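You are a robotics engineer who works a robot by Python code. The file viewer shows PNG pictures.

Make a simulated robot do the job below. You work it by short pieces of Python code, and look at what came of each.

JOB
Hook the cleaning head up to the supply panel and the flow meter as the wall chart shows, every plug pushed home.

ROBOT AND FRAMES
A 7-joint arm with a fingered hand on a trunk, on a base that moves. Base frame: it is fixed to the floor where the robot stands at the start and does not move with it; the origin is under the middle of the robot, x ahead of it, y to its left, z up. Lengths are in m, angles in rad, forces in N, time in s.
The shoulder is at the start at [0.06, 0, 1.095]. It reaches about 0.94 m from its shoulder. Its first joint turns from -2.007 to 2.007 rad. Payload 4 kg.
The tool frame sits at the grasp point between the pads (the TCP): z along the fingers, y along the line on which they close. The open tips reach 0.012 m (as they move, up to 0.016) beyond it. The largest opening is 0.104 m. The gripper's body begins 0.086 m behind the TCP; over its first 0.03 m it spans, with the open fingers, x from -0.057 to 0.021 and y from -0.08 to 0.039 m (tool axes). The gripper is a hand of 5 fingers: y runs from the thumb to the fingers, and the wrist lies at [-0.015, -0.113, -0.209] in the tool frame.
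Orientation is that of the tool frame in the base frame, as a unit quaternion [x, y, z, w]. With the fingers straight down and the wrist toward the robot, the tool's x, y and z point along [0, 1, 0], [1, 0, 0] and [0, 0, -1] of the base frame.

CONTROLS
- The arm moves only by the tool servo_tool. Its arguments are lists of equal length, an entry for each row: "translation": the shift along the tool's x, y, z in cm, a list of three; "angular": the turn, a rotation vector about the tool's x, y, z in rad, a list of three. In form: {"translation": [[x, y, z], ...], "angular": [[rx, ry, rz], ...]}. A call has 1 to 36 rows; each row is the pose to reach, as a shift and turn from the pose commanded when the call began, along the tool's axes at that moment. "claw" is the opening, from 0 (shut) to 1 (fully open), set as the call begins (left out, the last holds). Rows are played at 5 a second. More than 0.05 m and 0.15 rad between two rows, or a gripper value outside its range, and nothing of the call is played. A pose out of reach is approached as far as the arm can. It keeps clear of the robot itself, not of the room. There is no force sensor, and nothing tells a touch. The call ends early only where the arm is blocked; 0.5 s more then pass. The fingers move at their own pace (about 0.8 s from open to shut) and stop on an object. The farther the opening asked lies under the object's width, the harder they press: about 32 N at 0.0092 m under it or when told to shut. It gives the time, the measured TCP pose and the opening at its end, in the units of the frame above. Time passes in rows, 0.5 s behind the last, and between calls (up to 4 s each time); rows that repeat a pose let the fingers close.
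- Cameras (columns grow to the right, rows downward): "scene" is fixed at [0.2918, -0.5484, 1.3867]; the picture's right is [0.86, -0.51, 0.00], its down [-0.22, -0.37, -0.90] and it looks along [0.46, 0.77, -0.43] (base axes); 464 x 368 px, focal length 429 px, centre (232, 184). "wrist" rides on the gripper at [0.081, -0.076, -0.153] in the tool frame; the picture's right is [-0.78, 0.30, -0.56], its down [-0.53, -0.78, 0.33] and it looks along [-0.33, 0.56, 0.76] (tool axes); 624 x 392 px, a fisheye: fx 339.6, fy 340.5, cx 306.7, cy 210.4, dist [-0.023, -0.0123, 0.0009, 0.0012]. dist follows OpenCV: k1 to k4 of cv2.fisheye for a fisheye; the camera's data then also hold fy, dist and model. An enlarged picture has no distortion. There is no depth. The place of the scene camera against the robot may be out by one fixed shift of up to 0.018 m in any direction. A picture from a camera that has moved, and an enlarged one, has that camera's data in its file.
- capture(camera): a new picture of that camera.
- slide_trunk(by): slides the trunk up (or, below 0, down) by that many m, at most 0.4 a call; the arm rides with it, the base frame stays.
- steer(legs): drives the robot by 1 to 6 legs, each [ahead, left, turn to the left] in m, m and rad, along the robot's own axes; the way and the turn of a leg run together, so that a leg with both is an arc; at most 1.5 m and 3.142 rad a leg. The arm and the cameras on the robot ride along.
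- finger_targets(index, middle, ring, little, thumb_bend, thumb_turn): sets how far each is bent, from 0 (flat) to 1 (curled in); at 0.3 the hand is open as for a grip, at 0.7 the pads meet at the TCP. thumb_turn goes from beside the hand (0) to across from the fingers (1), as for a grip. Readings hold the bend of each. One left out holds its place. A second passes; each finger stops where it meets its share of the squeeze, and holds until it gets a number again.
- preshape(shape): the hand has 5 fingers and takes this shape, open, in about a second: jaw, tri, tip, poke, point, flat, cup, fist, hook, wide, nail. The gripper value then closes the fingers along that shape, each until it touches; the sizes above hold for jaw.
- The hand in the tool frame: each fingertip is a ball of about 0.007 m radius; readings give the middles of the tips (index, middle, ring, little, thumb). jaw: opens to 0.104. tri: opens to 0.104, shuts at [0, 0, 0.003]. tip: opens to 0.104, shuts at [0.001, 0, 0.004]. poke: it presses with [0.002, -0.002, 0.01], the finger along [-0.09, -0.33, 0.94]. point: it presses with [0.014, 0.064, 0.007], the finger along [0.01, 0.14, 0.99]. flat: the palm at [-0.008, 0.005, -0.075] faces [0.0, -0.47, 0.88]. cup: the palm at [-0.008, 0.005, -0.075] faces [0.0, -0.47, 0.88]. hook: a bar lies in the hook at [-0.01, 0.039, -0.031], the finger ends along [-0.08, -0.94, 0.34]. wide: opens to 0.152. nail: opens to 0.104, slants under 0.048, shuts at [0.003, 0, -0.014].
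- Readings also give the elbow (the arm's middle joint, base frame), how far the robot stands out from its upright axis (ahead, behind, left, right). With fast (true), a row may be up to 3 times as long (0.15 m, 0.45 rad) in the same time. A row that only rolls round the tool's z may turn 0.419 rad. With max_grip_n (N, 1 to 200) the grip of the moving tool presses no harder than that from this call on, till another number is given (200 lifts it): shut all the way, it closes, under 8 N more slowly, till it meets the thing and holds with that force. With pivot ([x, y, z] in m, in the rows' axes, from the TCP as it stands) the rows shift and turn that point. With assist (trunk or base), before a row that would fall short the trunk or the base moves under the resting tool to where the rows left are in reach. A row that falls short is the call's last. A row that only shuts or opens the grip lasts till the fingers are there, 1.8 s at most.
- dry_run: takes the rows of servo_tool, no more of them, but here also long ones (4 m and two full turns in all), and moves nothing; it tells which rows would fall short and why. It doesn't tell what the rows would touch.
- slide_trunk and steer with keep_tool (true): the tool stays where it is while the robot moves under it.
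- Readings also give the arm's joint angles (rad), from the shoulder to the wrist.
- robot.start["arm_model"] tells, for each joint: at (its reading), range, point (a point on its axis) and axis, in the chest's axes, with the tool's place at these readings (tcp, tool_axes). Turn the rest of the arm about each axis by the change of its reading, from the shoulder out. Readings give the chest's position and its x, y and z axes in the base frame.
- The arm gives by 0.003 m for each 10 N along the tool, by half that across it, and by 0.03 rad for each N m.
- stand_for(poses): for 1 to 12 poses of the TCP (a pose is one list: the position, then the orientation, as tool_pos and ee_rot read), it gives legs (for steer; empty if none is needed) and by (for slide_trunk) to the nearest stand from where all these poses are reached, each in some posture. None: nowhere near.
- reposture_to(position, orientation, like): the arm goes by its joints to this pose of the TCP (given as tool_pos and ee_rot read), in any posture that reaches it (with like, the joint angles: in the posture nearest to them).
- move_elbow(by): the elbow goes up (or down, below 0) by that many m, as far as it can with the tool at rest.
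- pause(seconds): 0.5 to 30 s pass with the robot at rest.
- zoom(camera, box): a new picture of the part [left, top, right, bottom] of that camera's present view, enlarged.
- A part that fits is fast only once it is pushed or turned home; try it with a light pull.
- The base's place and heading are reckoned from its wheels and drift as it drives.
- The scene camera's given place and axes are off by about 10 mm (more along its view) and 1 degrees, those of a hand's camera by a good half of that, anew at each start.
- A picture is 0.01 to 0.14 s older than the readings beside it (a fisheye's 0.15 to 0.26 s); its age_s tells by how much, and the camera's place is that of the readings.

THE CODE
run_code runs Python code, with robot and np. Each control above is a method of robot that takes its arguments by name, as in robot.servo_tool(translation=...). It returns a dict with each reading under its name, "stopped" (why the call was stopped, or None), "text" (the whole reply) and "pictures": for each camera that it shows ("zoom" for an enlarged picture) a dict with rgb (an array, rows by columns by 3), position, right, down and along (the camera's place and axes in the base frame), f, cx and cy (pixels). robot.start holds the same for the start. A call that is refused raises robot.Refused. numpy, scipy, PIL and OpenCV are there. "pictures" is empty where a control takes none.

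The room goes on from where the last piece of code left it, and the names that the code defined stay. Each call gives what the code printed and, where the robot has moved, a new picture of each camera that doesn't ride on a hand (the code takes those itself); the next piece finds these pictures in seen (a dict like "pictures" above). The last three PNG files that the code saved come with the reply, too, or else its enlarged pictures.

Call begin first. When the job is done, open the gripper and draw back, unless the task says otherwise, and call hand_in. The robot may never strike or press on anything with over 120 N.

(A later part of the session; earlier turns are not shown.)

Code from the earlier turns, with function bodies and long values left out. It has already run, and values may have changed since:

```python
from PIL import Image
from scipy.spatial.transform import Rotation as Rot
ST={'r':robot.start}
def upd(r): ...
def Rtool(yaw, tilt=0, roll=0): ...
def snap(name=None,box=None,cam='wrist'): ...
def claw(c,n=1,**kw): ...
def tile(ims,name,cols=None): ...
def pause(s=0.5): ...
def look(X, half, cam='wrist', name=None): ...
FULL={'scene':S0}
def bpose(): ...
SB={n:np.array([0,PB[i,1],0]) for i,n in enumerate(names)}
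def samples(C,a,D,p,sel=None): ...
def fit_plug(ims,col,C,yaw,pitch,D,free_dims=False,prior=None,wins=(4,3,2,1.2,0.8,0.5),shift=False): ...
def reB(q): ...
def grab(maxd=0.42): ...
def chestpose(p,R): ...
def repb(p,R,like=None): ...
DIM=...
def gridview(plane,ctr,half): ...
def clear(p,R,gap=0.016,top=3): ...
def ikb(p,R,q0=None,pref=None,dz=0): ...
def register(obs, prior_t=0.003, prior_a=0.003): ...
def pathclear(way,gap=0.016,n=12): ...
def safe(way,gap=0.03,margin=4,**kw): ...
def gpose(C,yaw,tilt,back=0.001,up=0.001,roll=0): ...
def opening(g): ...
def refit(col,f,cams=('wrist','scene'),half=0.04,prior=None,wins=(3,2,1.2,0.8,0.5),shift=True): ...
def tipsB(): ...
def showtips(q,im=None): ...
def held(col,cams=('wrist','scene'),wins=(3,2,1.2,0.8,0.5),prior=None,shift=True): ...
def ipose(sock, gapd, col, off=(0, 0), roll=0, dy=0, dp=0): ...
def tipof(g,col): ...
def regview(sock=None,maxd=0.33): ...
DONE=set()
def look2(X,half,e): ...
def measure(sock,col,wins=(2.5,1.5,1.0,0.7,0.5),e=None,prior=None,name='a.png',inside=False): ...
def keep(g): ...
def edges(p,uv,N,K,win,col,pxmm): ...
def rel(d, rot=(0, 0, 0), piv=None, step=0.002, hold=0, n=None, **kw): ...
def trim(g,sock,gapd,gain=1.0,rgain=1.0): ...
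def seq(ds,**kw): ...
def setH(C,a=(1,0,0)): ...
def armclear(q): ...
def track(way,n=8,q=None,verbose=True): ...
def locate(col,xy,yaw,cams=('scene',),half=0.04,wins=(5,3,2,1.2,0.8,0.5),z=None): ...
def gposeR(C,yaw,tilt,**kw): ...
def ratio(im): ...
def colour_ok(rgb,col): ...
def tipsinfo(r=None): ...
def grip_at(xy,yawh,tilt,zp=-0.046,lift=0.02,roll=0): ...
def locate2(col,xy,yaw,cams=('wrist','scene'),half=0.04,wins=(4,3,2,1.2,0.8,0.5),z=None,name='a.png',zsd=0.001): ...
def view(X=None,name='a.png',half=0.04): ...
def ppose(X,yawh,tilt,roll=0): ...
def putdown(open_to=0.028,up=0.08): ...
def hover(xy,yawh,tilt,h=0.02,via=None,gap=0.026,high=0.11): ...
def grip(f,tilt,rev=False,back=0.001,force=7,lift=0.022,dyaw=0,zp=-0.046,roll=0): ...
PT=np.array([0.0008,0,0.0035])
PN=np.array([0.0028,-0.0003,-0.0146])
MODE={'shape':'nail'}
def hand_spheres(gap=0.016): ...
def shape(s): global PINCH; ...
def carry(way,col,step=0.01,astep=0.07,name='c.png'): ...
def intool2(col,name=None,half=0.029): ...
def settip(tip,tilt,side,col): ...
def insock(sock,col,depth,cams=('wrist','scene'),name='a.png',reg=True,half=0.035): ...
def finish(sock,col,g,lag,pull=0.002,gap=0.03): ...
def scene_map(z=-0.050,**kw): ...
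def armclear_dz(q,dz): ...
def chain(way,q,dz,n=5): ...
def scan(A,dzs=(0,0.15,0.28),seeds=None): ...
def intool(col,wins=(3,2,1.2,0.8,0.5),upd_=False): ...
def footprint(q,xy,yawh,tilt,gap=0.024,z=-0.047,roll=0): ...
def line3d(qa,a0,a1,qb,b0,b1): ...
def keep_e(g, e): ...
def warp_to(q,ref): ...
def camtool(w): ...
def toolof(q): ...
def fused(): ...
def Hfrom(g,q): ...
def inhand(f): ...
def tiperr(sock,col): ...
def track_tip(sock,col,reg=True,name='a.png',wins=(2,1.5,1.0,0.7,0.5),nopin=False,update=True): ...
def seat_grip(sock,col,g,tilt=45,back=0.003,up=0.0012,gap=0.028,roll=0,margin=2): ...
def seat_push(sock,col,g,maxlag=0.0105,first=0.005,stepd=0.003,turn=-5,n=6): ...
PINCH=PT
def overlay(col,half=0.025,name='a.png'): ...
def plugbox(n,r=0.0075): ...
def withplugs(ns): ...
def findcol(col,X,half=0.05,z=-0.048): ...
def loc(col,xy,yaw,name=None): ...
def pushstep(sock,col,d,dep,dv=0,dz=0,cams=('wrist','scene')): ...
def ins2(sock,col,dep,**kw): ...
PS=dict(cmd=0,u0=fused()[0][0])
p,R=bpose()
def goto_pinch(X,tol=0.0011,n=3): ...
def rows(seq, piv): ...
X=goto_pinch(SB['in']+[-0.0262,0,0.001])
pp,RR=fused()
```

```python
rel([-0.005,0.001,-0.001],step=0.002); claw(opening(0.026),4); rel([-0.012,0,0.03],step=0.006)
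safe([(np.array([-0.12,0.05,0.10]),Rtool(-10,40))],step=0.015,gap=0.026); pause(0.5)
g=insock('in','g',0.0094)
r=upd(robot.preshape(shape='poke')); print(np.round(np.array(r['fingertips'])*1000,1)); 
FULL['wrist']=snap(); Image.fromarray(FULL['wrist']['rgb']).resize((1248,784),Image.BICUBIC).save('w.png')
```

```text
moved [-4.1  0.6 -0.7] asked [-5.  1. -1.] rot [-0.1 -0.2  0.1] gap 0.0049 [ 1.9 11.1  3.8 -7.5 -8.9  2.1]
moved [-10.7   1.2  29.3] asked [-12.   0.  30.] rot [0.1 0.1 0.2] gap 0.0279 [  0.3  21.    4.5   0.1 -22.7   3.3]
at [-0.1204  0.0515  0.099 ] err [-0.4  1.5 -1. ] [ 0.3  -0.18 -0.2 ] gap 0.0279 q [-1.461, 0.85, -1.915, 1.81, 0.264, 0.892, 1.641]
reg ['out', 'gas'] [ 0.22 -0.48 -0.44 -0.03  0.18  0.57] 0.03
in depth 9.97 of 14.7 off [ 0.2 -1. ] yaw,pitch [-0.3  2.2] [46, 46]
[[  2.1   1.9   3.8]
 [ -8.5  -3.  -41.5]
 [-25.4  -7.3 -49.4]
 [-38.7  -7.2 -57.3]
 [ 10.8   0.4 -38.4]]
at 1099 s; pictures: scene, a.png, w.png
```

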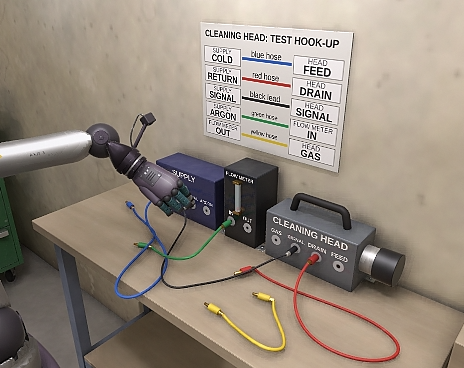

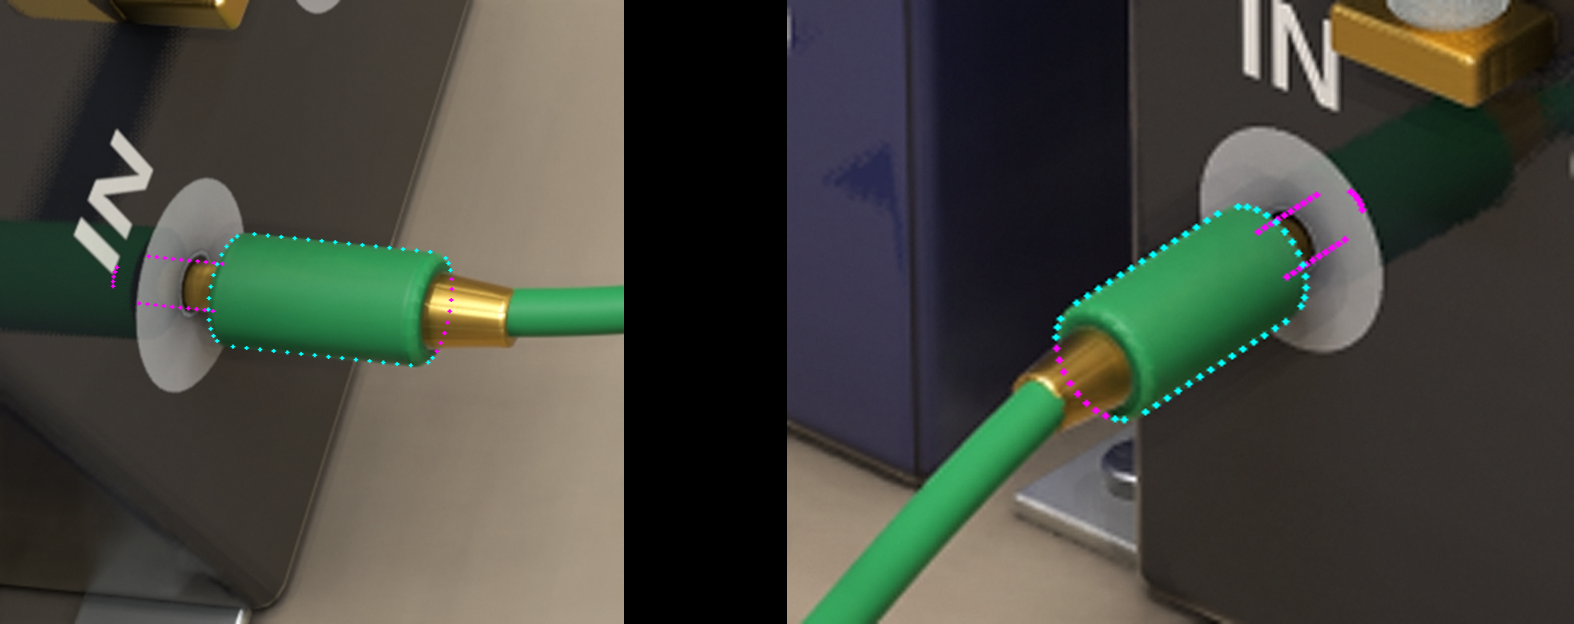

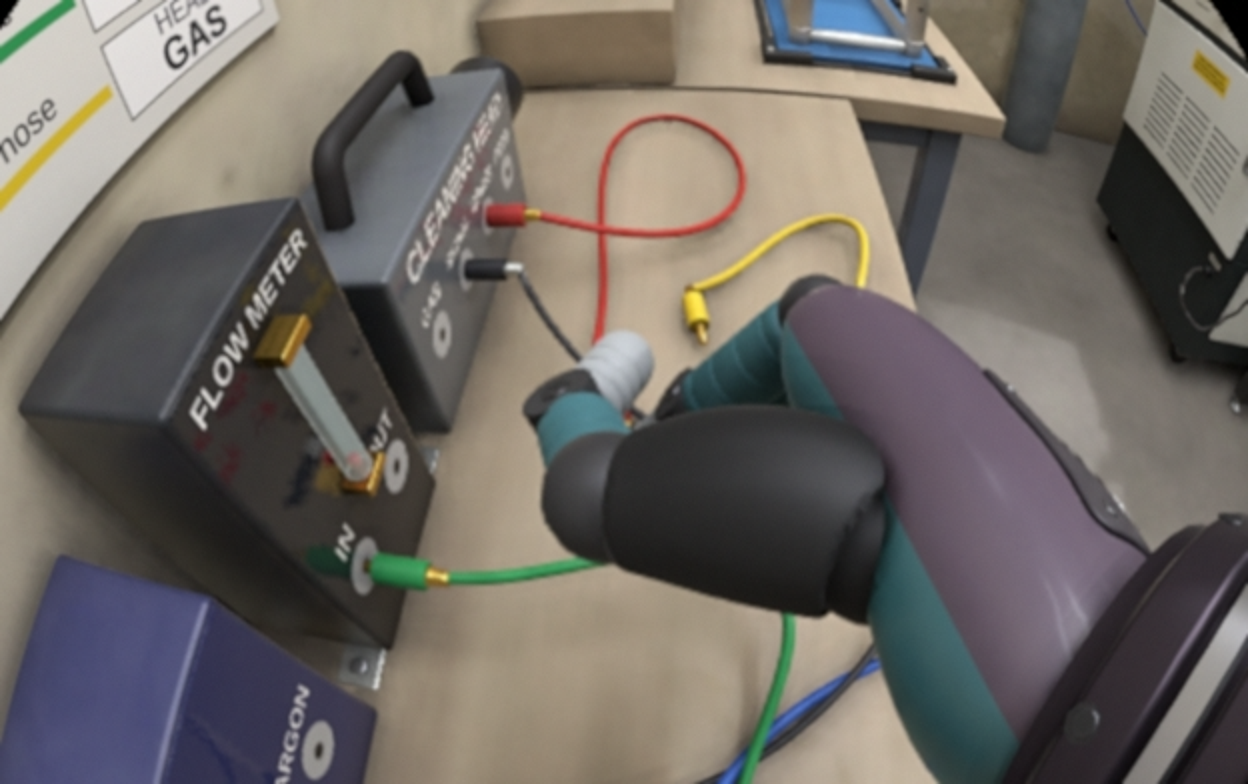

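```python
PP=np.array([0.0023,0.0008,0.0036]); PINCH=PP; MODE['shape']='poke'
A=ppose(SB['in']+[-0.066,0.0003,-0.001],-14,50)
print(clear(*ppose(SB['in']+[-0.040,0,0],-14,50),0.002,4))
safe([(A[0]+[-0.01,0,0.04],A[1]),A],step=0.01,gap=0.004); pause(0.5)
X=goto_pinch(SB['in']+[-0.058,0.0003,-0.0015]); print((X-SB['in'])*1000)
rel([0.008,0,0],step=0.002); pause(0.5); pp,RR=fused(); print((pp+RR@PINCH-SB['in'])*1000,tipsinfo())
view(SB['in']+[-0.035,0,0],half=0.04)
```

```text
[(29.5, 'tube', 'index'), (33.0, 'fm', 'thumb'), (35.4, 'fm', 'index'), (35.9, 'tube', 'thumb')]
at [-0.0716  0.0269  0.002 ] err [-1.7 -2.2  2.5] [-0.08  0.23  0.1 ] gap 0.0001 q [-1.269, 1.054, -1.656, 1.92, 0.436, 0.562, 1.84]
moved [ 6.5  1.3 -3.5] asked [10.2  1.8 -3.2] rot [ 0.1  0.2 -0.1] gap 0.0001 [  2.5  -1.3   2.1   5.7  -4.  -40.2]
moved [3.  1.5 2.1] asked [1.6 0.1 1. ] rot [0. 0. 0.] gap 0.0001 [  2.7   3.4   3.6   7.   -3.4 -40.6]
[-59.001    0.0194  -1.5217]
moved [ 9.9  2.9 -1.1] asked [8. 0. 0.] rot [-0.1 -0.1  0.1] gap 0.0001 [  2.7  -4.2   2.    6.6  -3.3 -40.9]
[-49.254    1.176   -1.8488] gap 0.0001 tips [  3.   -3.2   2.2   6.6  -3.3 -40.9]
at 1108 s; pictures: scene, a.png
```

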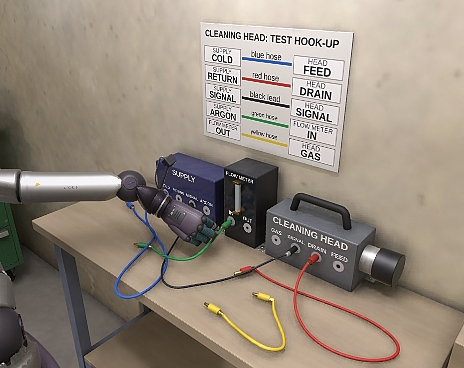

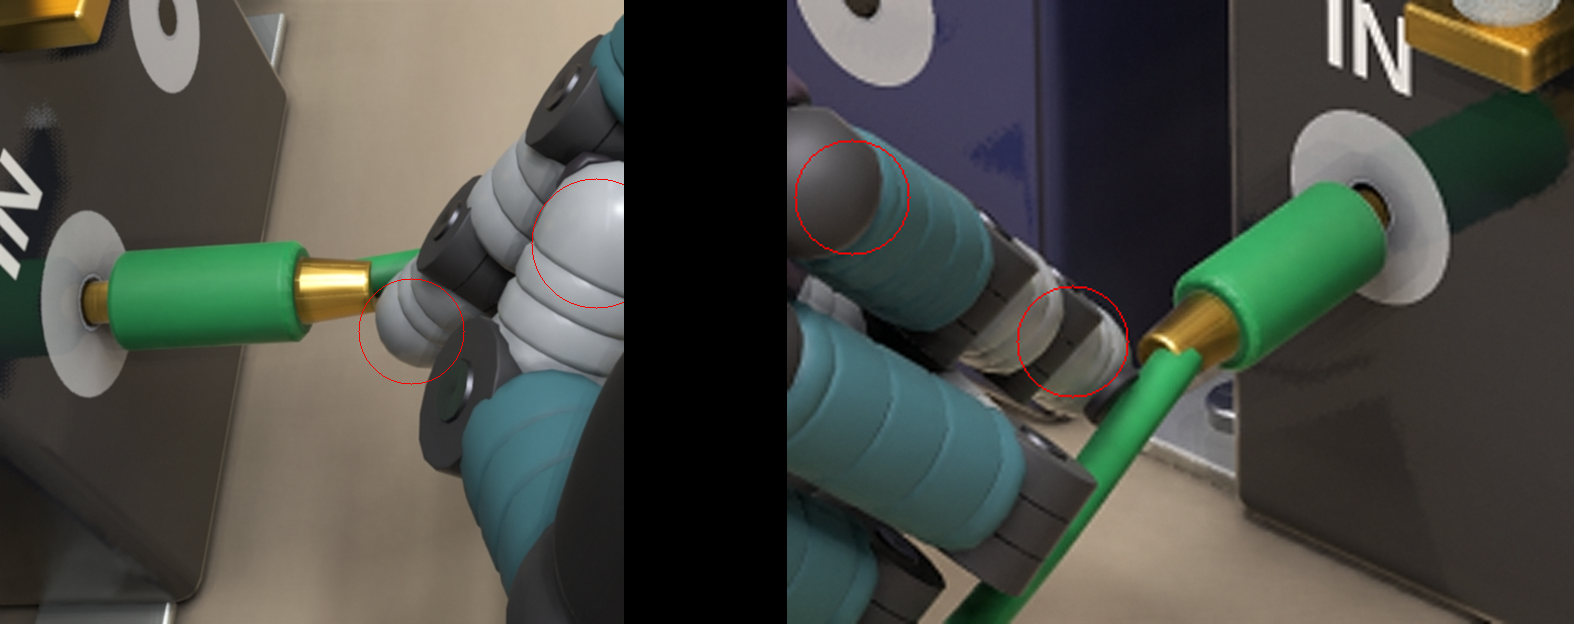

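```python
for i in range(4):
    pause(0.5); print(tipsinfo(),ST['r'].get('bend') if hasattr(ST['r'],'get') else '')
print({k:v for k,v in ST['r'].items() if k not in('pictures','text')})
```

```text
gap 0.0001 tips [  3.2  -2.    1.9   6.6  -3.3 -40.9] [0.71, 0.93, 0.95, 0.96, 1.0, 1.0]
gap 0.0001 tips [  2.9  -0.3   2.8   6.2  -2.9 -40.2] [0.71, 0.93, 0.95, 0.96, 1.0, 1.0]
gap 0.0001 tips [  2.9  -0.3   2.8   6.2  -2.9 -40.2] [0.71, 0.93, 0.95, 0.96, 1.0, 1.0]
gap 0.0001 tips [  1.5   0.8   2.9   6.2  -2.9 -40.2] [0.71, 0.93, 0.95, 0.96, 1.0, 1.0]
{'stopped': None, 'clock': 1109.9, 'tool_pos': [0.7431, 0.2645, 0.8315], 'ee_rot': [0.907, 0.034, 0.42, -0.015], 'finger_gap': 0.0001, 'shape': 'poke', 'bend': [0.71, 0.93, 0.95, 0.96, 1.0, 1.0], 'fingertips': [[0.0015, 0.0008, 0.0029], [-0.0089, -0.0035, -0.0471], [-0.0247, -0.0071, -0.0551], [-0.0375, -0.009, -0.062], [0.0062, -0.0029, -0.0402]], 'joint angles': [-1.218, 1.072, -1.623, 1.861, 0.449, 0.578, 1.854], 'elbow': [0.2316, 0.4748, 0.9912], 'trunk travel left (down, up)': [-0.401, 0.589], 'robot x, y, heading': [0.1605, 0.146, 0.308], 'stands out': [0.6, 0.276, 0.374, 0.276], 'chest position': [0.164, 0.1505, 0.8212], 'chest axes': [[0.9521, 0.3058, -0.001], [-0.3058, 0.9521, -0.0018], [0.0004, 0.0021, 1.0]]}
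at 1110 s; pictures: scene
```

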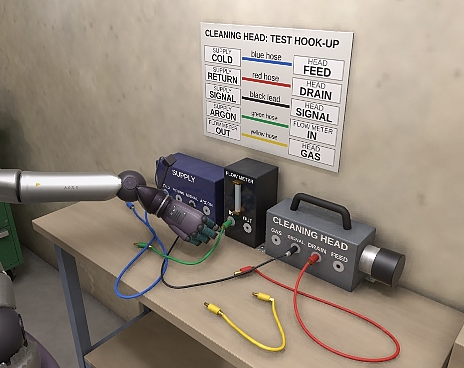

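```python
pause(1.0); print(tipsinfo()); pause(1.0); print(tipsinfo())
pp,RR=fused(); print((pp+RR@np.array(ST['r']['fingertips'][0])-SB['in'])*1000)
view(SB['in']+[-0.035,0,0],half=0.03)
```

```text
gap 0.0001 tips [  1.5   0.8   2.9   6.2  -2.9 -40.2]
gap 0.0001 tips [  2.6  -0.2   3.    6.2  -2.9 -40.2]
[-48.743    1.2059  -1.4986]
at 1112 s; pictures: scene, a.png
```

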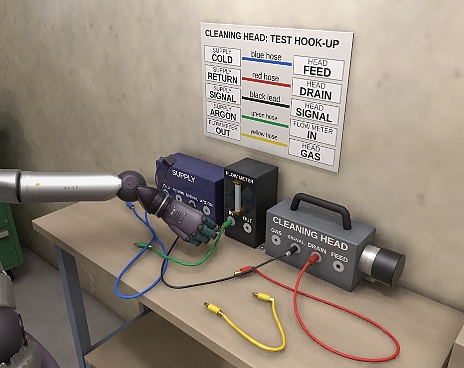

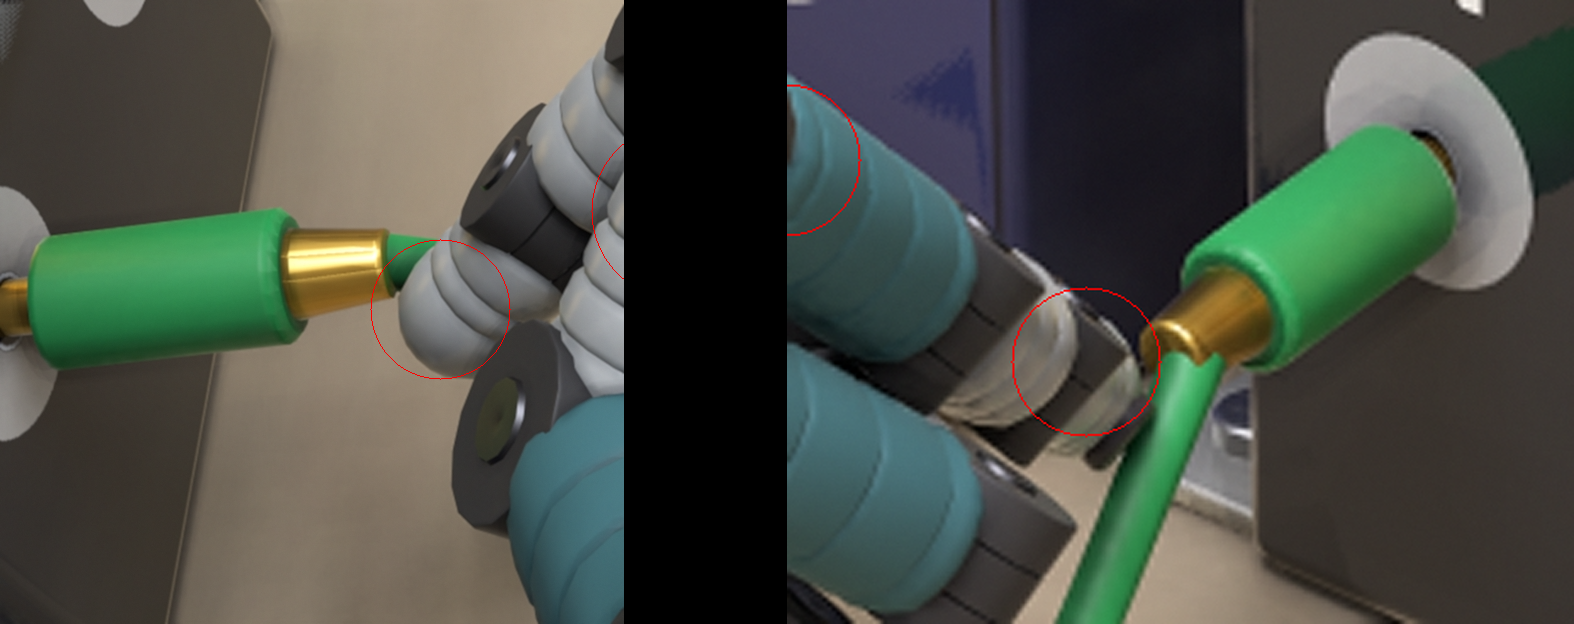

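```python
rel([-0.012,0.001,0.004],step=0.003); rel([-0.01,0,0.03],step=0.008)
safe([(np.array([-0.12,0.05,0.10]),Rtool(-5,42))],step=0.015,gap=0.004)
shape('tip'); claw(opening(0.026),4,max_grip_n=200); pause(0.5)
g=insock('in','g',0.010)
def edge_grip(sock,col,g,tilt=54,behind=0.002,yaw=-4,roll=0,gap=0.026):
    X=g['C']-g['a']*(DIM[col][1]/2+behind); X=X+[0,0,0.0005]; p,R=ppose(X,yaw,tilt,roll)
    safe([(p+[-0.012,0,0.035],R),(p+[-0.001,0,0.008],R)],step=0.012,astep=0.08,gap=gap,margin=2,quiet=True); pause(0.5)
    Y=goto_pinch(X,tol=0.0009,n=4); print('pinch err',np.round((Y-X)*1000,1),'q',ST['r']['joint angles']); return X
X=edge_grip('in','g',g)
view(SB['in']+[-0.028,0,0],half=0.03,name='b.png')
```

```text
moved [-13.9   1.5   4.1] asked [-12.   1.   4.] rot [0. 0. 0.] gap 0.0001 [  2.6   0.7   3.3   6.2  -2.9 -40.2]
moved [-10.5  -1.8  29.4] asked [-10.   0.  30.] rot [-0.  -0.1 -0. ] gap 0.0001 [  2.6   0.7   3.3   6.2  -2.9 -40.2]
at [-0.1213  0.0514  0.101 ] err [-1.3  1.4  1. ] [-0.12 -0.21  0.  ] gap 0.0001 q [-1.525, 0.805, -1.946, 1.869, 0.262, 0.78, 1.585]
reg ['argon', 'out', 'gas'] [ 0.33  0.58  0.06  0.98 -0.27  0.14] 0.01
in depth 9.79 of 14.7 off [-0.7 -0.3] yaw,pitch [1.4 0.7] [46, 46]
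moved [-0.6 -1.6 -4.8] asked [ 0.   0.2 -6. ] rot [ 0.3  0.1 -0. ] gap 0.0239 [  0.3  19.6   4.2   0.  -21.1   3.5]
moved [0.3 0.2 0.4] asked [-0.1  1.2 -0.2] rot [ 0.  -0.1 -0.1] gap 0.0239 [  0.3  19.6   4.2   0.  -21.1   3.5]
pinch err [0.6 0.1 0.3] q [-1.196, 0.923, -1.545, 1.932, 0.464, 0.302, 1.717]
at 1126 s; pictures: scene, a.png, b.png
```

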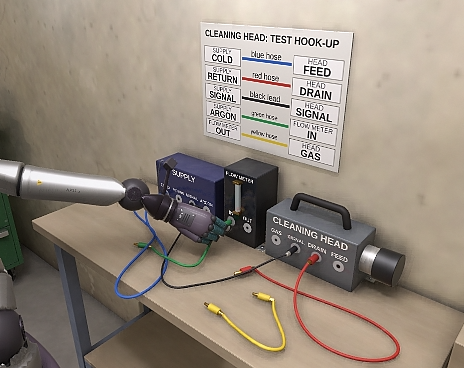

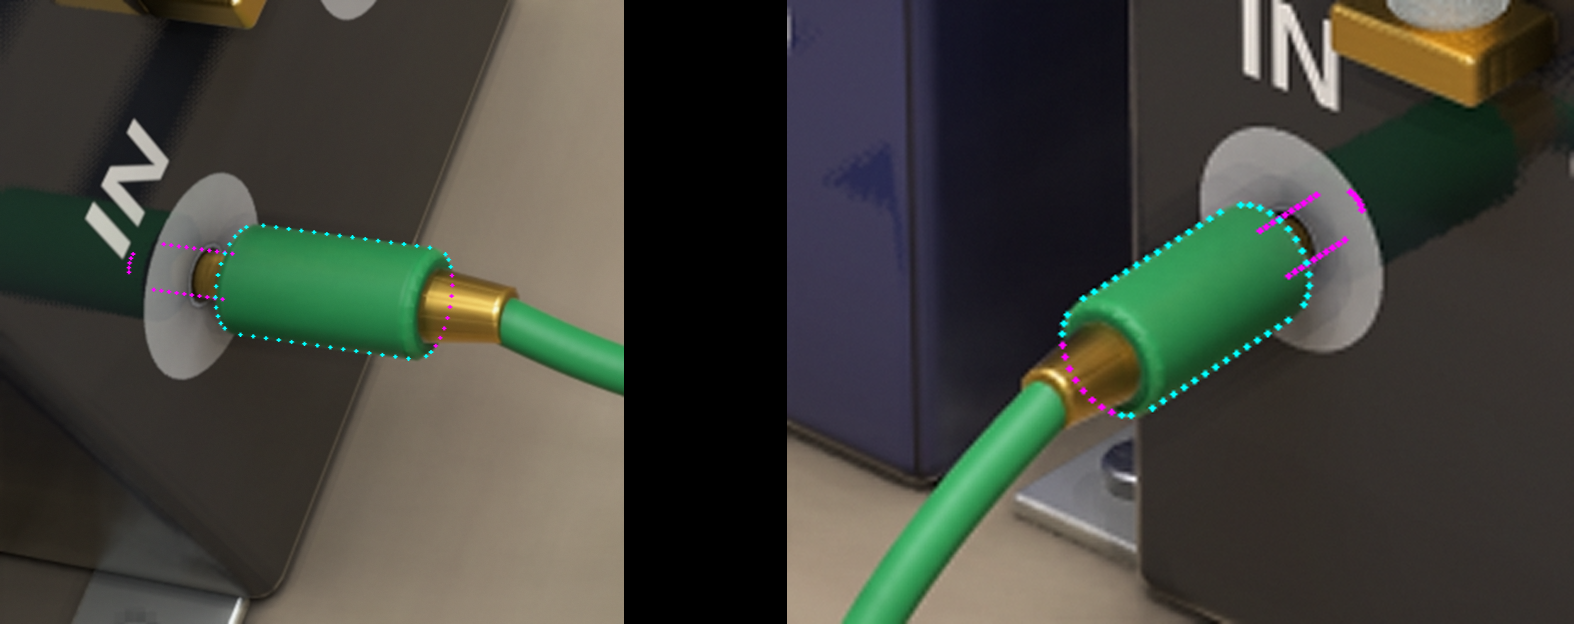

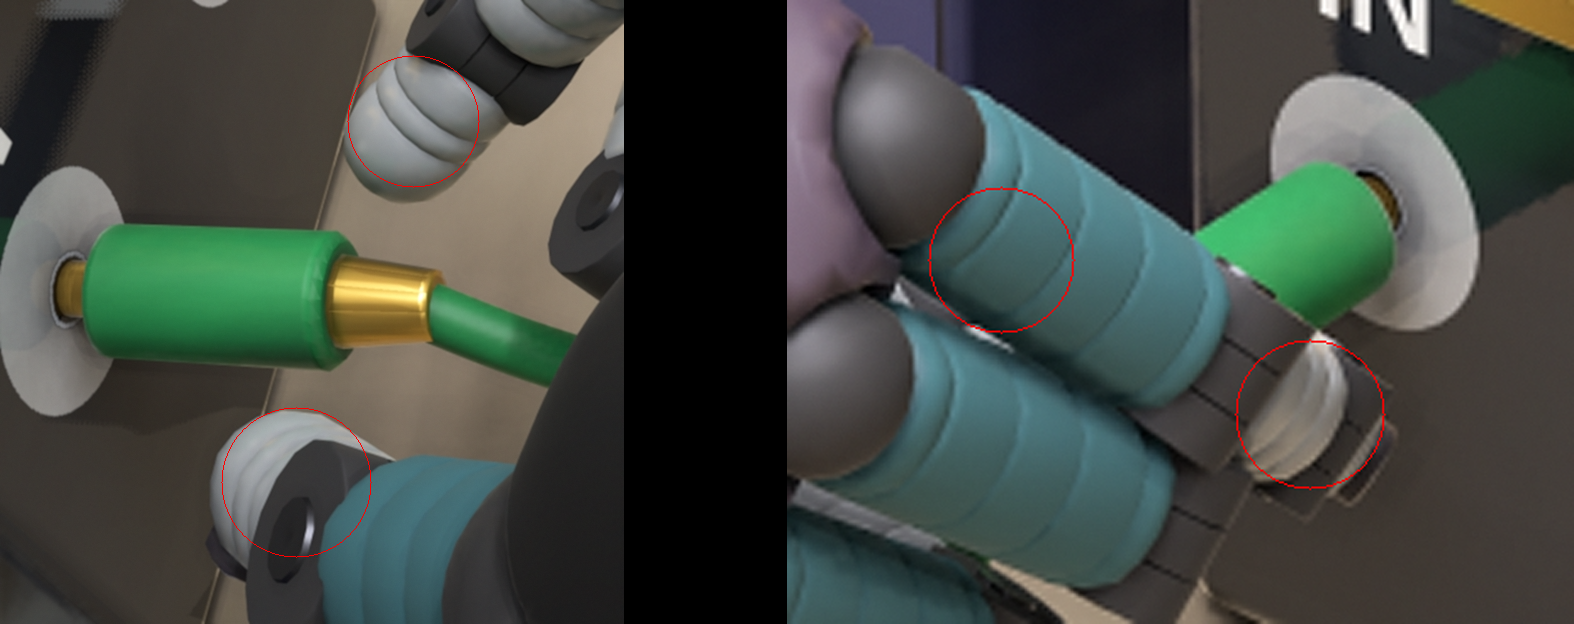

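```python
rel([-0.0012,0,0],n=1)
claw(opening(0.004),5,max_grip_n=200); print(tipsinfo())
FULL['wrist']=snap(); q0=look(SB['in']+[-0.024,0,0],0.03)
rows([([3,0,0],[0,0,0]),([6,0,0],[2,0,-1]),([9,0,0],[6,0,-2]),([11,0,0],[10,0,-2]),([13,0,0],[13,0,-2]),([13,0,0],[13,0,-2])],SB['in']+[-0.03,0,0]); pause(0.5)
g=insock('in','g',0.012,cams=('wrist',),reg=True,name=None); pp,RR=fused(); print((pp+RR@PINCH-SB['in'])*1000,tipsinfo())
tile([q0['rgb'],g['ov'][0]],'a.png')
```

```text
moved [0.1 2.3 0.1] asked [-1.2  0.   0. ] rot [0. 0. 0.] gap 0.0239 [  0.3  19.6   4.2   0.  -21.1   3.5]
gap 0.0045 tips [  1.    6.5   4.7  -0.2 -10.3   1.9]
moved [14.4 -1.4 -1.3] gap 0.0000 tips [  0.9  10.3   6.   -2.3 -15.2   4. ]
reg ['out', 'gas'] [-0.05  0.61  0.08  0.53  0.05 -0.52] 0.03
in depth 10.34 of 14.7 off [ 0.4 -0.1] yaw,pitch [-1.1 -0. ] [35]
[-21.561   -1.2871   0.6178] gap 0.0000 tips [  0.9  10.3   6.   -2.2 -13.6   4.3]
at 1131 s; pictures: scene, a.png
```

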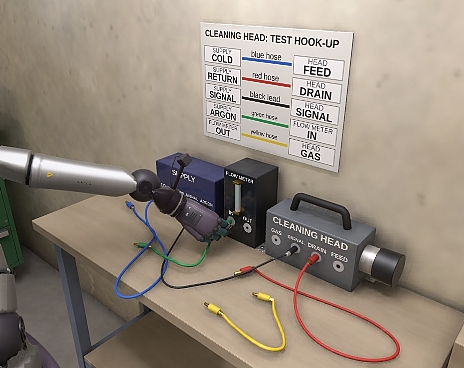

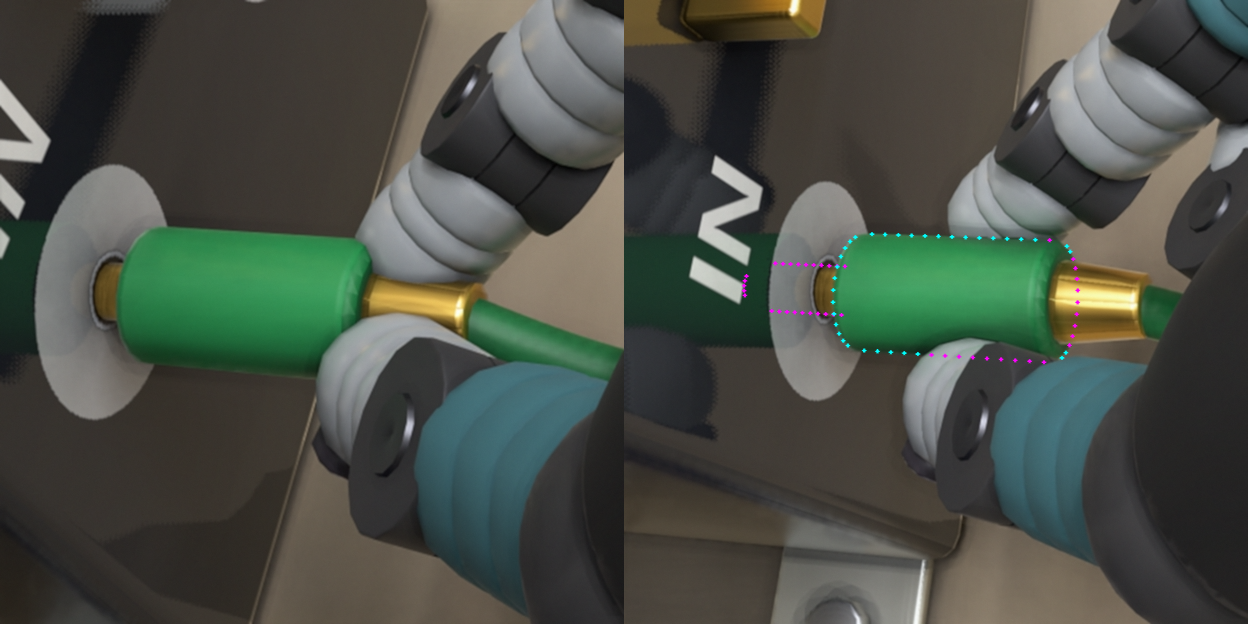

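```python
claw(0,5,max_grip_n=200); print(tipsinfo())
seq=[([4,0,0],[0,0,-1]),([7.5,0,0],[-4,0,-2]),([8.5,0,0],[-10,0,-3]),([9.5,0,0],[-16,0,-3]),([10,0,0],[-16,0,-3]),([10.5,0,0],[-10,0,-3]),([11,0,0],[-4,0,-3]),([12,0,0],[1,0,-3]),([12,0,0],[1,0,-3])]
rows(seq,SB['in']+[-0.02,0,0]); pause(0.5)
g=insock('in','g',0.012,cams=('wrist',),reg=True); pp,RR=fused(); print((pp+RR@PINCH-SB['in'])*1000,tipsinfo())
```

```text
gap 0.0000 tips [  1.5   9.    4.3  -1.7 -12.9   2.9]
moved [6.4 0.4 3. ] gap 0.0007 tips [ 1.6 10.8  5.  -6.5 -9.3  1.8]
reg ['gas'] [ 0.48  0.04  0.35 -0.19 -0.51  0.31] 0.01
in depth 14.15 of 14.7 off [-1.1  0.3] yaw,pitch [ 2.4 -1.3] [36]
[-14.9063  -0.4137   1.5623] gap 0.0006 tips [  1.6  10.8   5.   -4.4 -10.2   2.2]
at 1135 s; pictures: scene, a.png
```

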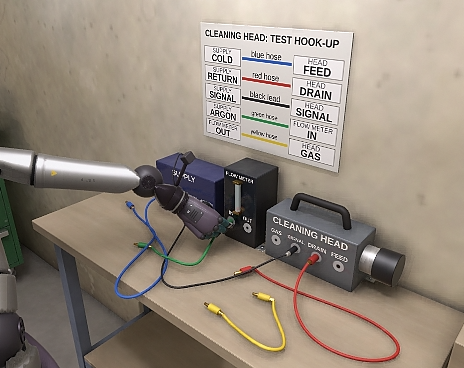

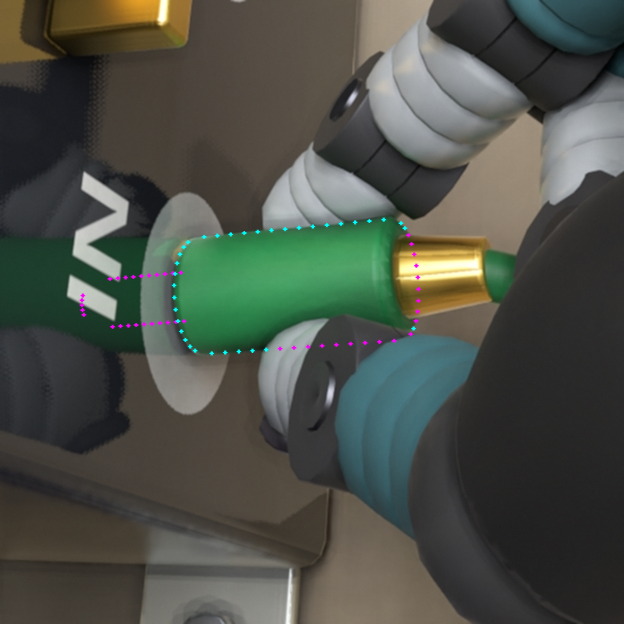

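```python
rows([([0.5,1.0,-0.5],[-4,0,0]),([1.5,1.0,-0.8],[-10,0,0]),([2,1.0,-0.8],[-13,0,0]),([2.5,1.0,-0.8],[-8,0,0]),([3,1.0,-0.8],[-4,0,0])],SB['in']+[-0.015,0,0]); pause(0.5)
g=insock('in','g',0.0147,cams=('wrist',),reg=True); pp,RR=fused(); print((pp+RR@PINCH-SB['in'])*1000,tipsinfo())
```

```text
moved [ 1.8  0.8 -1.8] gap 0.0005 tips [ 1.3 11.2  4.7 -5.9 -8.5  1.4]
reg ['gas'] [-0.37 -0.08 -0.22  0.1   0.36 -0.28] 0.01
in depth 15.23 of 14.7 off [-0.8  0.1] yaw,pitch [ 1.1 -1.3] [35]
[-11.9212   0.2197   1.1742] gap 0.0005 tips [ 1.3 11.2  4.7 -5.9 -9.3  0.8]
at 1137 s; pictures: scene, a.png
```

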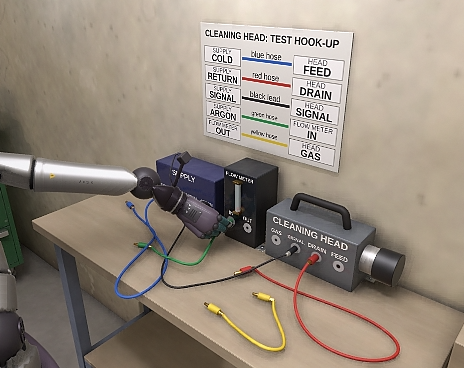

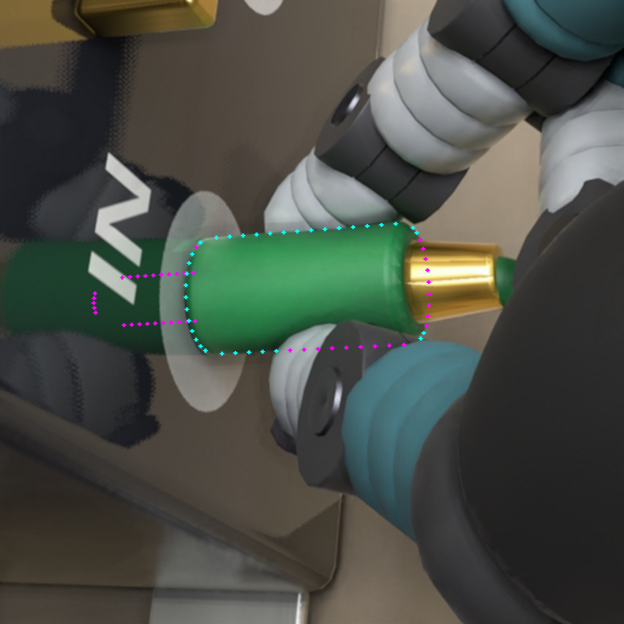

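```python
g=finish('in','g',g,0.0055,gap=0.026)
safe([(np.array([-0.12,0.07,0.10]),Rtool(0,35))],step=0.02,gap=0.026); pause(0.5)
g=insock('in','g',0.015,name='b.png'); withplugs(DONE); print(DONE)
safe([ppose([-0.15,0.33,0.2],20,25)],step=0.025,gap=0.026); pause(0.5)
Image.fromarray(scene_map()).save('m.png')
```

```text
moved [-2.7 -0.8 -0.5] asked [-7.5  0.   0. ] rot [-0.2 -0.3  0.4] gap 0.0005 [ 1.3 11.2  4.7 -5.  -8.5  1.3]
reg ['gas'] [ 0.09 -0.89  1.01 -1.15 -0.55 -0.39] 0.01
in depth 14.98 of 14.7 off [-1.1  0.3] yaw,pitch [ 0.8 -1.4] [35]
moved [-11.4  -0.1  38.9] asked [-12.   0.  40.] rot [-0.1  0.   0.1] gap 0.0266 [ -0.2  20.    3.6   0.2 -21.3   2.8]
at [-0.1199  0.0709  0.0993] err [ 0.1  0.9 -0.7] [-0.07 -0.21 -0.29] gap 0.0266 q [-1.538, 0.731, -1.904, 1.799, 0.204, 0.876, 1.518]
reg ['argon', 'out'] [-0.76  0.16 -0.23 -0.1   0.81  0.46] 0.01
in depth 14.97 of 14.7 off [-0.4  0.3] yaw,pitch [ 1.2 -0.6] [46, 46]
{'hsig', 'ssig', 'in', 'drain', 'cold'}
at [-0.1539  0.33    0.2051] err [-1.9  0.8  2.3] [ 0.31 -0.04 -0.04] gap 0.0266 q [-1.677, 0.737, -1.791, 1.196, 0.222, 1.482, 1.477]
at 1149 s; pictures: scene, b.png, m.png
```

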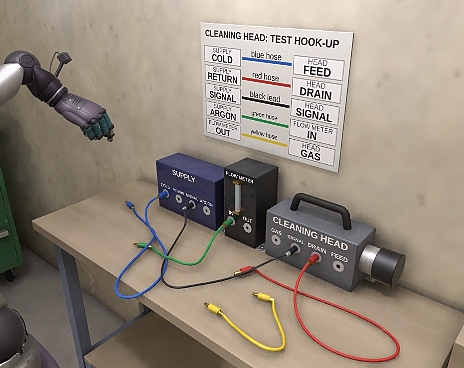

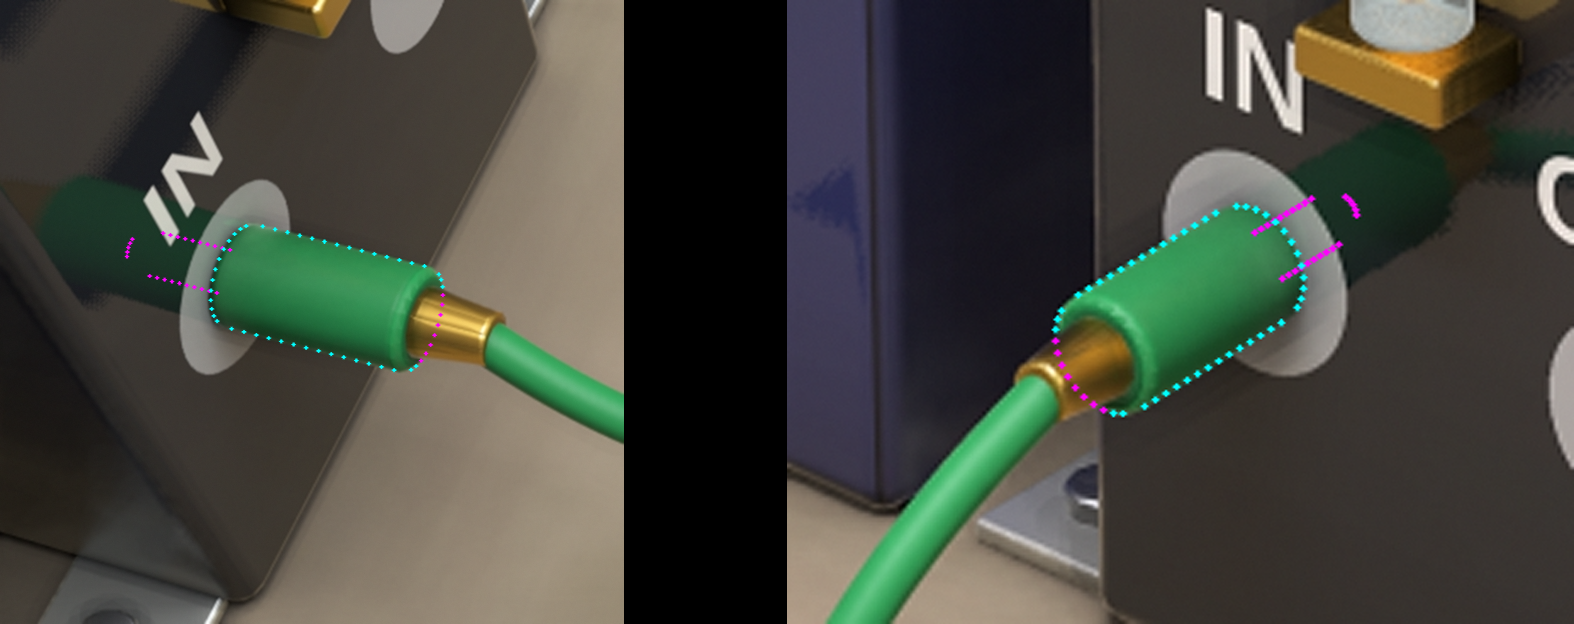

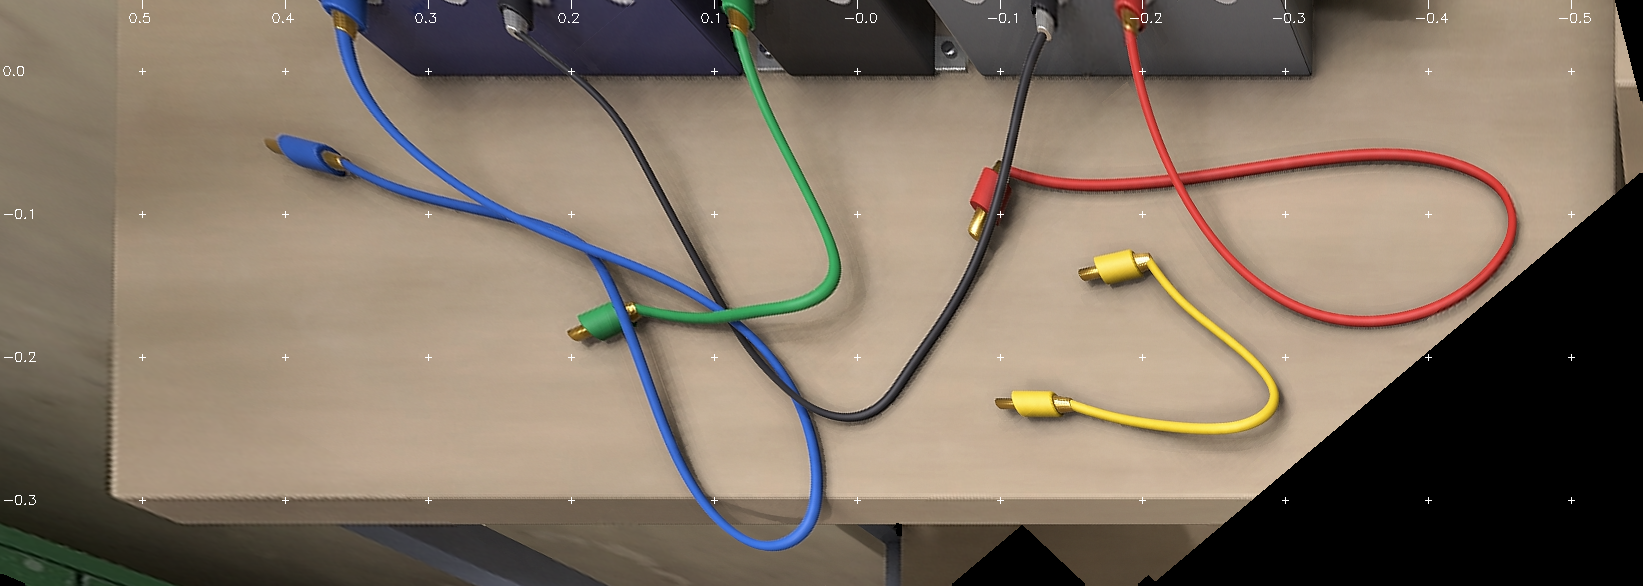

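```python
MODE['shape']='nail'; PINCH=PN
for sock in ('out','gas'):
  for tl,dp in ((15,0),(15,4),(5,6),(5,10)):
    for side in ((0,8) if sock=='out' else (0,)):
      settip([7+27.7*np.cos(np.radians(tl)),-2.5+27.7*np.sin(np.radians(side)),-9.5+27.7*np.sin(np.radians(tl))],tl,side,'y')
      for roll in ((4,10) if sock=='out' else (8,14,20)):
        print(sock,tl,dp,side,roll,clear(*ipose(sock,-0.007,'y',roll=roll,dp=dp),0.016,3),clear(*ipose(sock,-0.007,'y',roll=roll,dp=dp),0.024,1))
MODE['shape']='tip'; PINCH=PT
print(clear(*ppose(SB['out']+[-0.018,0,0],0,45,0),0.014,4),clear(*ppose(SB['out']+[-0.024,0,0],0,45,0),0.026,4))
for rl in (-8,0,8,16):
    R1=Rot.from_rotvec([np.radians(rl),0,0]).as_matrix()@Rtool(-4,54); print(rl,clear(SB['out']+[-0.013,0,0]-R1@PINCH,R1,0.012,4))
```

```text
out 15 0 0 4 [(2.8, 'tube', 'thumb'), (4.4, 'fm', 'cam'), (5.2, 'p_in', 'thumb')] [(1.5, 'p_in', 'thumb')]
out 15 0 0 10 [(2.6, 'tube', 'thumb'), (7.6, 'p_in', 'thumb'), (10.5, 'fm', 'cam')] [(2.6, 'tube', 'thumb')]
out 15 0 8 4 [(4.7, 'fm', 'cam'), (6.5, 'p_in', 'thumb'), (7.8, 'tube', 'thumb')] [(2.8, 'p_in', 'thumb')]
out 15 0 8 10 [(7.6, 'tube', 'thumb'), (8.8, 'p_in', 'thumb'), (11.3, 'fm', 'cam')] [(5.6, 'p_in', 'thumb')]
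out 15 4 0 4 [(4.5, 'fm', 'cam'), (4.8, 'p_in', 'thumb'), (5.0, 'tube', 'thumb')] [(0.8, 'p_in', 'thumb')]
out 15 4 0 10 [(4.4, 'tube', 'thumb'), (6.7, 'p_in', 'thumb'), (10.6, 'fm', 'cam')] [(3.3, 'p_in', 'thumb')]
out 15 4 8 4 [(5.5, 'fm', 'cam'), (6.1, 'p_in', 'thumb'), (9.9, 'tube', 'thumb')] [(2.1, 'p_in', 'thumb')]
out 15 4 8 10 [(7.8, 'p_in', 'thumb'), (9.5, 'tube', 'thumb'), (11.9, 'fm', 'cam')] [(4.2, 'p_in', 'thumb')]
out 5 6 0 4 [(-1.4, 'fm', 'cam'), (0.6, 'tube', 'thumb'), (4.9, 'p_in', 'thumb')] [(-1.4, 'fm', 'cam')]
out 5 6 0 10 [(0.9, 'tube', 'thumb'), (4.9, 'fm', 'cam'), (6.9, 'p_in', 'thumb')] [(1.0, 'tube', 'thumb')]
out 5 6 8 4 [(-2.6, 'fm', 'cam'), (4.4, 'tube', 'thumb'), (5.9, 'p_in', 'thumb')] [(-2.6, 'fm', 'cam')]
out 5 6 8 10 [(4.6, 'fm', 'cam'), (4.9, 'tube', 'thumb'), (7.7, 'p_in', 'thumb')] [(4.1, 'p_in', 'thumb')]
out 5 10 0 4 [(-0.5, 'fm', 'cam'), (3.2, 'tube', 'thumb'), (4.8, 'p_in', 'thumb')] [(-0.5, 'fm', 'cam')]
out 5 10 0 10 [(3.7, 'tube', 'thumb'), (5.7, 'fm', 'cam'), (6.4, 'p_in', 'thumb')] [(2.7, 'p_in', 'thumb')]
out 5 10 8 4 [(-2.9, 'fm', 'cam'), (5.4, 'p_in', 'thumb'), (7.6, 'tube', 'thumb')] [(-2.9, 'fm', 'cam')]
out 5 10 8 10 [(4.3, 'fm', 'cam'), (7.3, 'p_in', 'thumb'), (8.1, 'tube', 'thumb')] [(3.4, 'p_in', 'thumb')]
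gas 15 0 0 8 [(-3.3, 'p_hsig', 'index'), (-1.3, 'p_hsig', 'mid'), (9.4, 'fm', 'cam')] [(-5.9, 'p_hsig', 'index')]
gas 15 0 0 14 [(-6.5, 'p_hsig', 'index'), (-2.0, 'p_hsig', 'mid'), (17.1, 'p_hsig', 'ring')] [(-9.5, 'p_hsig', 'index')]
gas 15 0 0 20 [(-10.0, 'p_hsig', 'index'), (-3.2, 'p_hsig', 'mid'), (16.9, 'p_hsig', 'ring')] [(-12.7, 'p_hsig', 'index')]
gas 15 4 0 8 [(-4.9, 'p_hsig', 'index'), (-1.2, 'p_hsig', 'mid'), (9.5, 'fm', 'cam')] [(-7.2, 'p_hsig', 'index')]
gas 15 4 0 14 [(-8.9, 'p_hsig', 'index'), (-2.2, 'p_hsig', 'mid'), (17.2, 'p_hsig', 'ring')] [(-9.7, 'p_hsig', 'index')]
gas 15 4 0 20 [(-11.8, 'p_hsig', 'index'), (-3.0, 'p_hsig', 'mid'), (16.8, 'p_hsig', 'ring')] [(-13.1, 'p_hsig', 'index')]
gas 5 6 0 8 [(-5.0, 'p_hsig', 'index'), (-2.2, 'p_hsig', 'mid'), (3.6, 'fm', 'cam')] [(-7.3, 'p_hsig', 'index')]
gas 5 6 0 14 [(-8.9, 'p_hsig', 'index'), (-4.8, 'p_hsig', 'mid'), (14.4, 'p_hsig', 'ring')] [(-9.7, 'p_hsig', 'index')]
gas 5 6 0 20 [(-11.7, 'p_hsig', 'index'), (-6.5, 'p_hsig', 'mid'), (13.3, 'p_hsig', 'ring')] [(-13.3, 'p_hsig', 'index')]
gas 5 10 0 8 [(-6.2, 'p_hsig', 'index'), (-2.4, 'p_hsig', 'mid'), (4.4, 'fm', 'cam')] [(-8.7, 'p_hsig', 'index')]
gas 5 10 0 14 [(-9.5, 'p_hsig', 'index'), (-4.9, 'p_hsig', 'mid'), (14.6, 'p_hsig', 'ring')] [(-11.9, 'p_hsig', 'index')]
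gas 5 10 0 20 [(-13.8, 'p_hsig', 'index'), (-6.3, 'p_hsig', 'mid'), (13.5, 'p_hsig', 'ring')] [(-14.9, 'p_hsig', 'index')]
[(8.5, 'tube', 'thumb'), (10.6, 'fm', 'index'), (12.4, 'fm', 'thumb'), (16.5, 'p_in', 'thumb')] [(12.3, 'p_in', 'thumb'), (13.4, 'tube', 'thumb'), (16.6, 'fm', 'index'), (18.4, 'fm', 'thumb')]
-8 [(6.4, 'fm', 'thumb'), (6.5, 'fm', 'index'), (9.0, 'p_in', 'thumb'), (9.3, 'tube', 'thumb')]
0 [(6.4, 'fm', 'thumb'), (6.5, 'fm', 'index'), (7.0, 'tube', 'thumb'), (14.0, 'p_in', 'thumb')]
8 [(4.8, 'tube', 'thumb'), (6.4, 'fm', 'thumb'), (6.5, 'fm', 'index'), (18.3, 'p_in', 'thumb')]
16 [(3.2, 'tube', 'thumb'), (6.4, 'fm', 'thumb'), (6.5, 'fm', 'index'), (22.0, 'p_in', 'thumb')]
at 1149 s; pictures: none, as the robot has not moved
```

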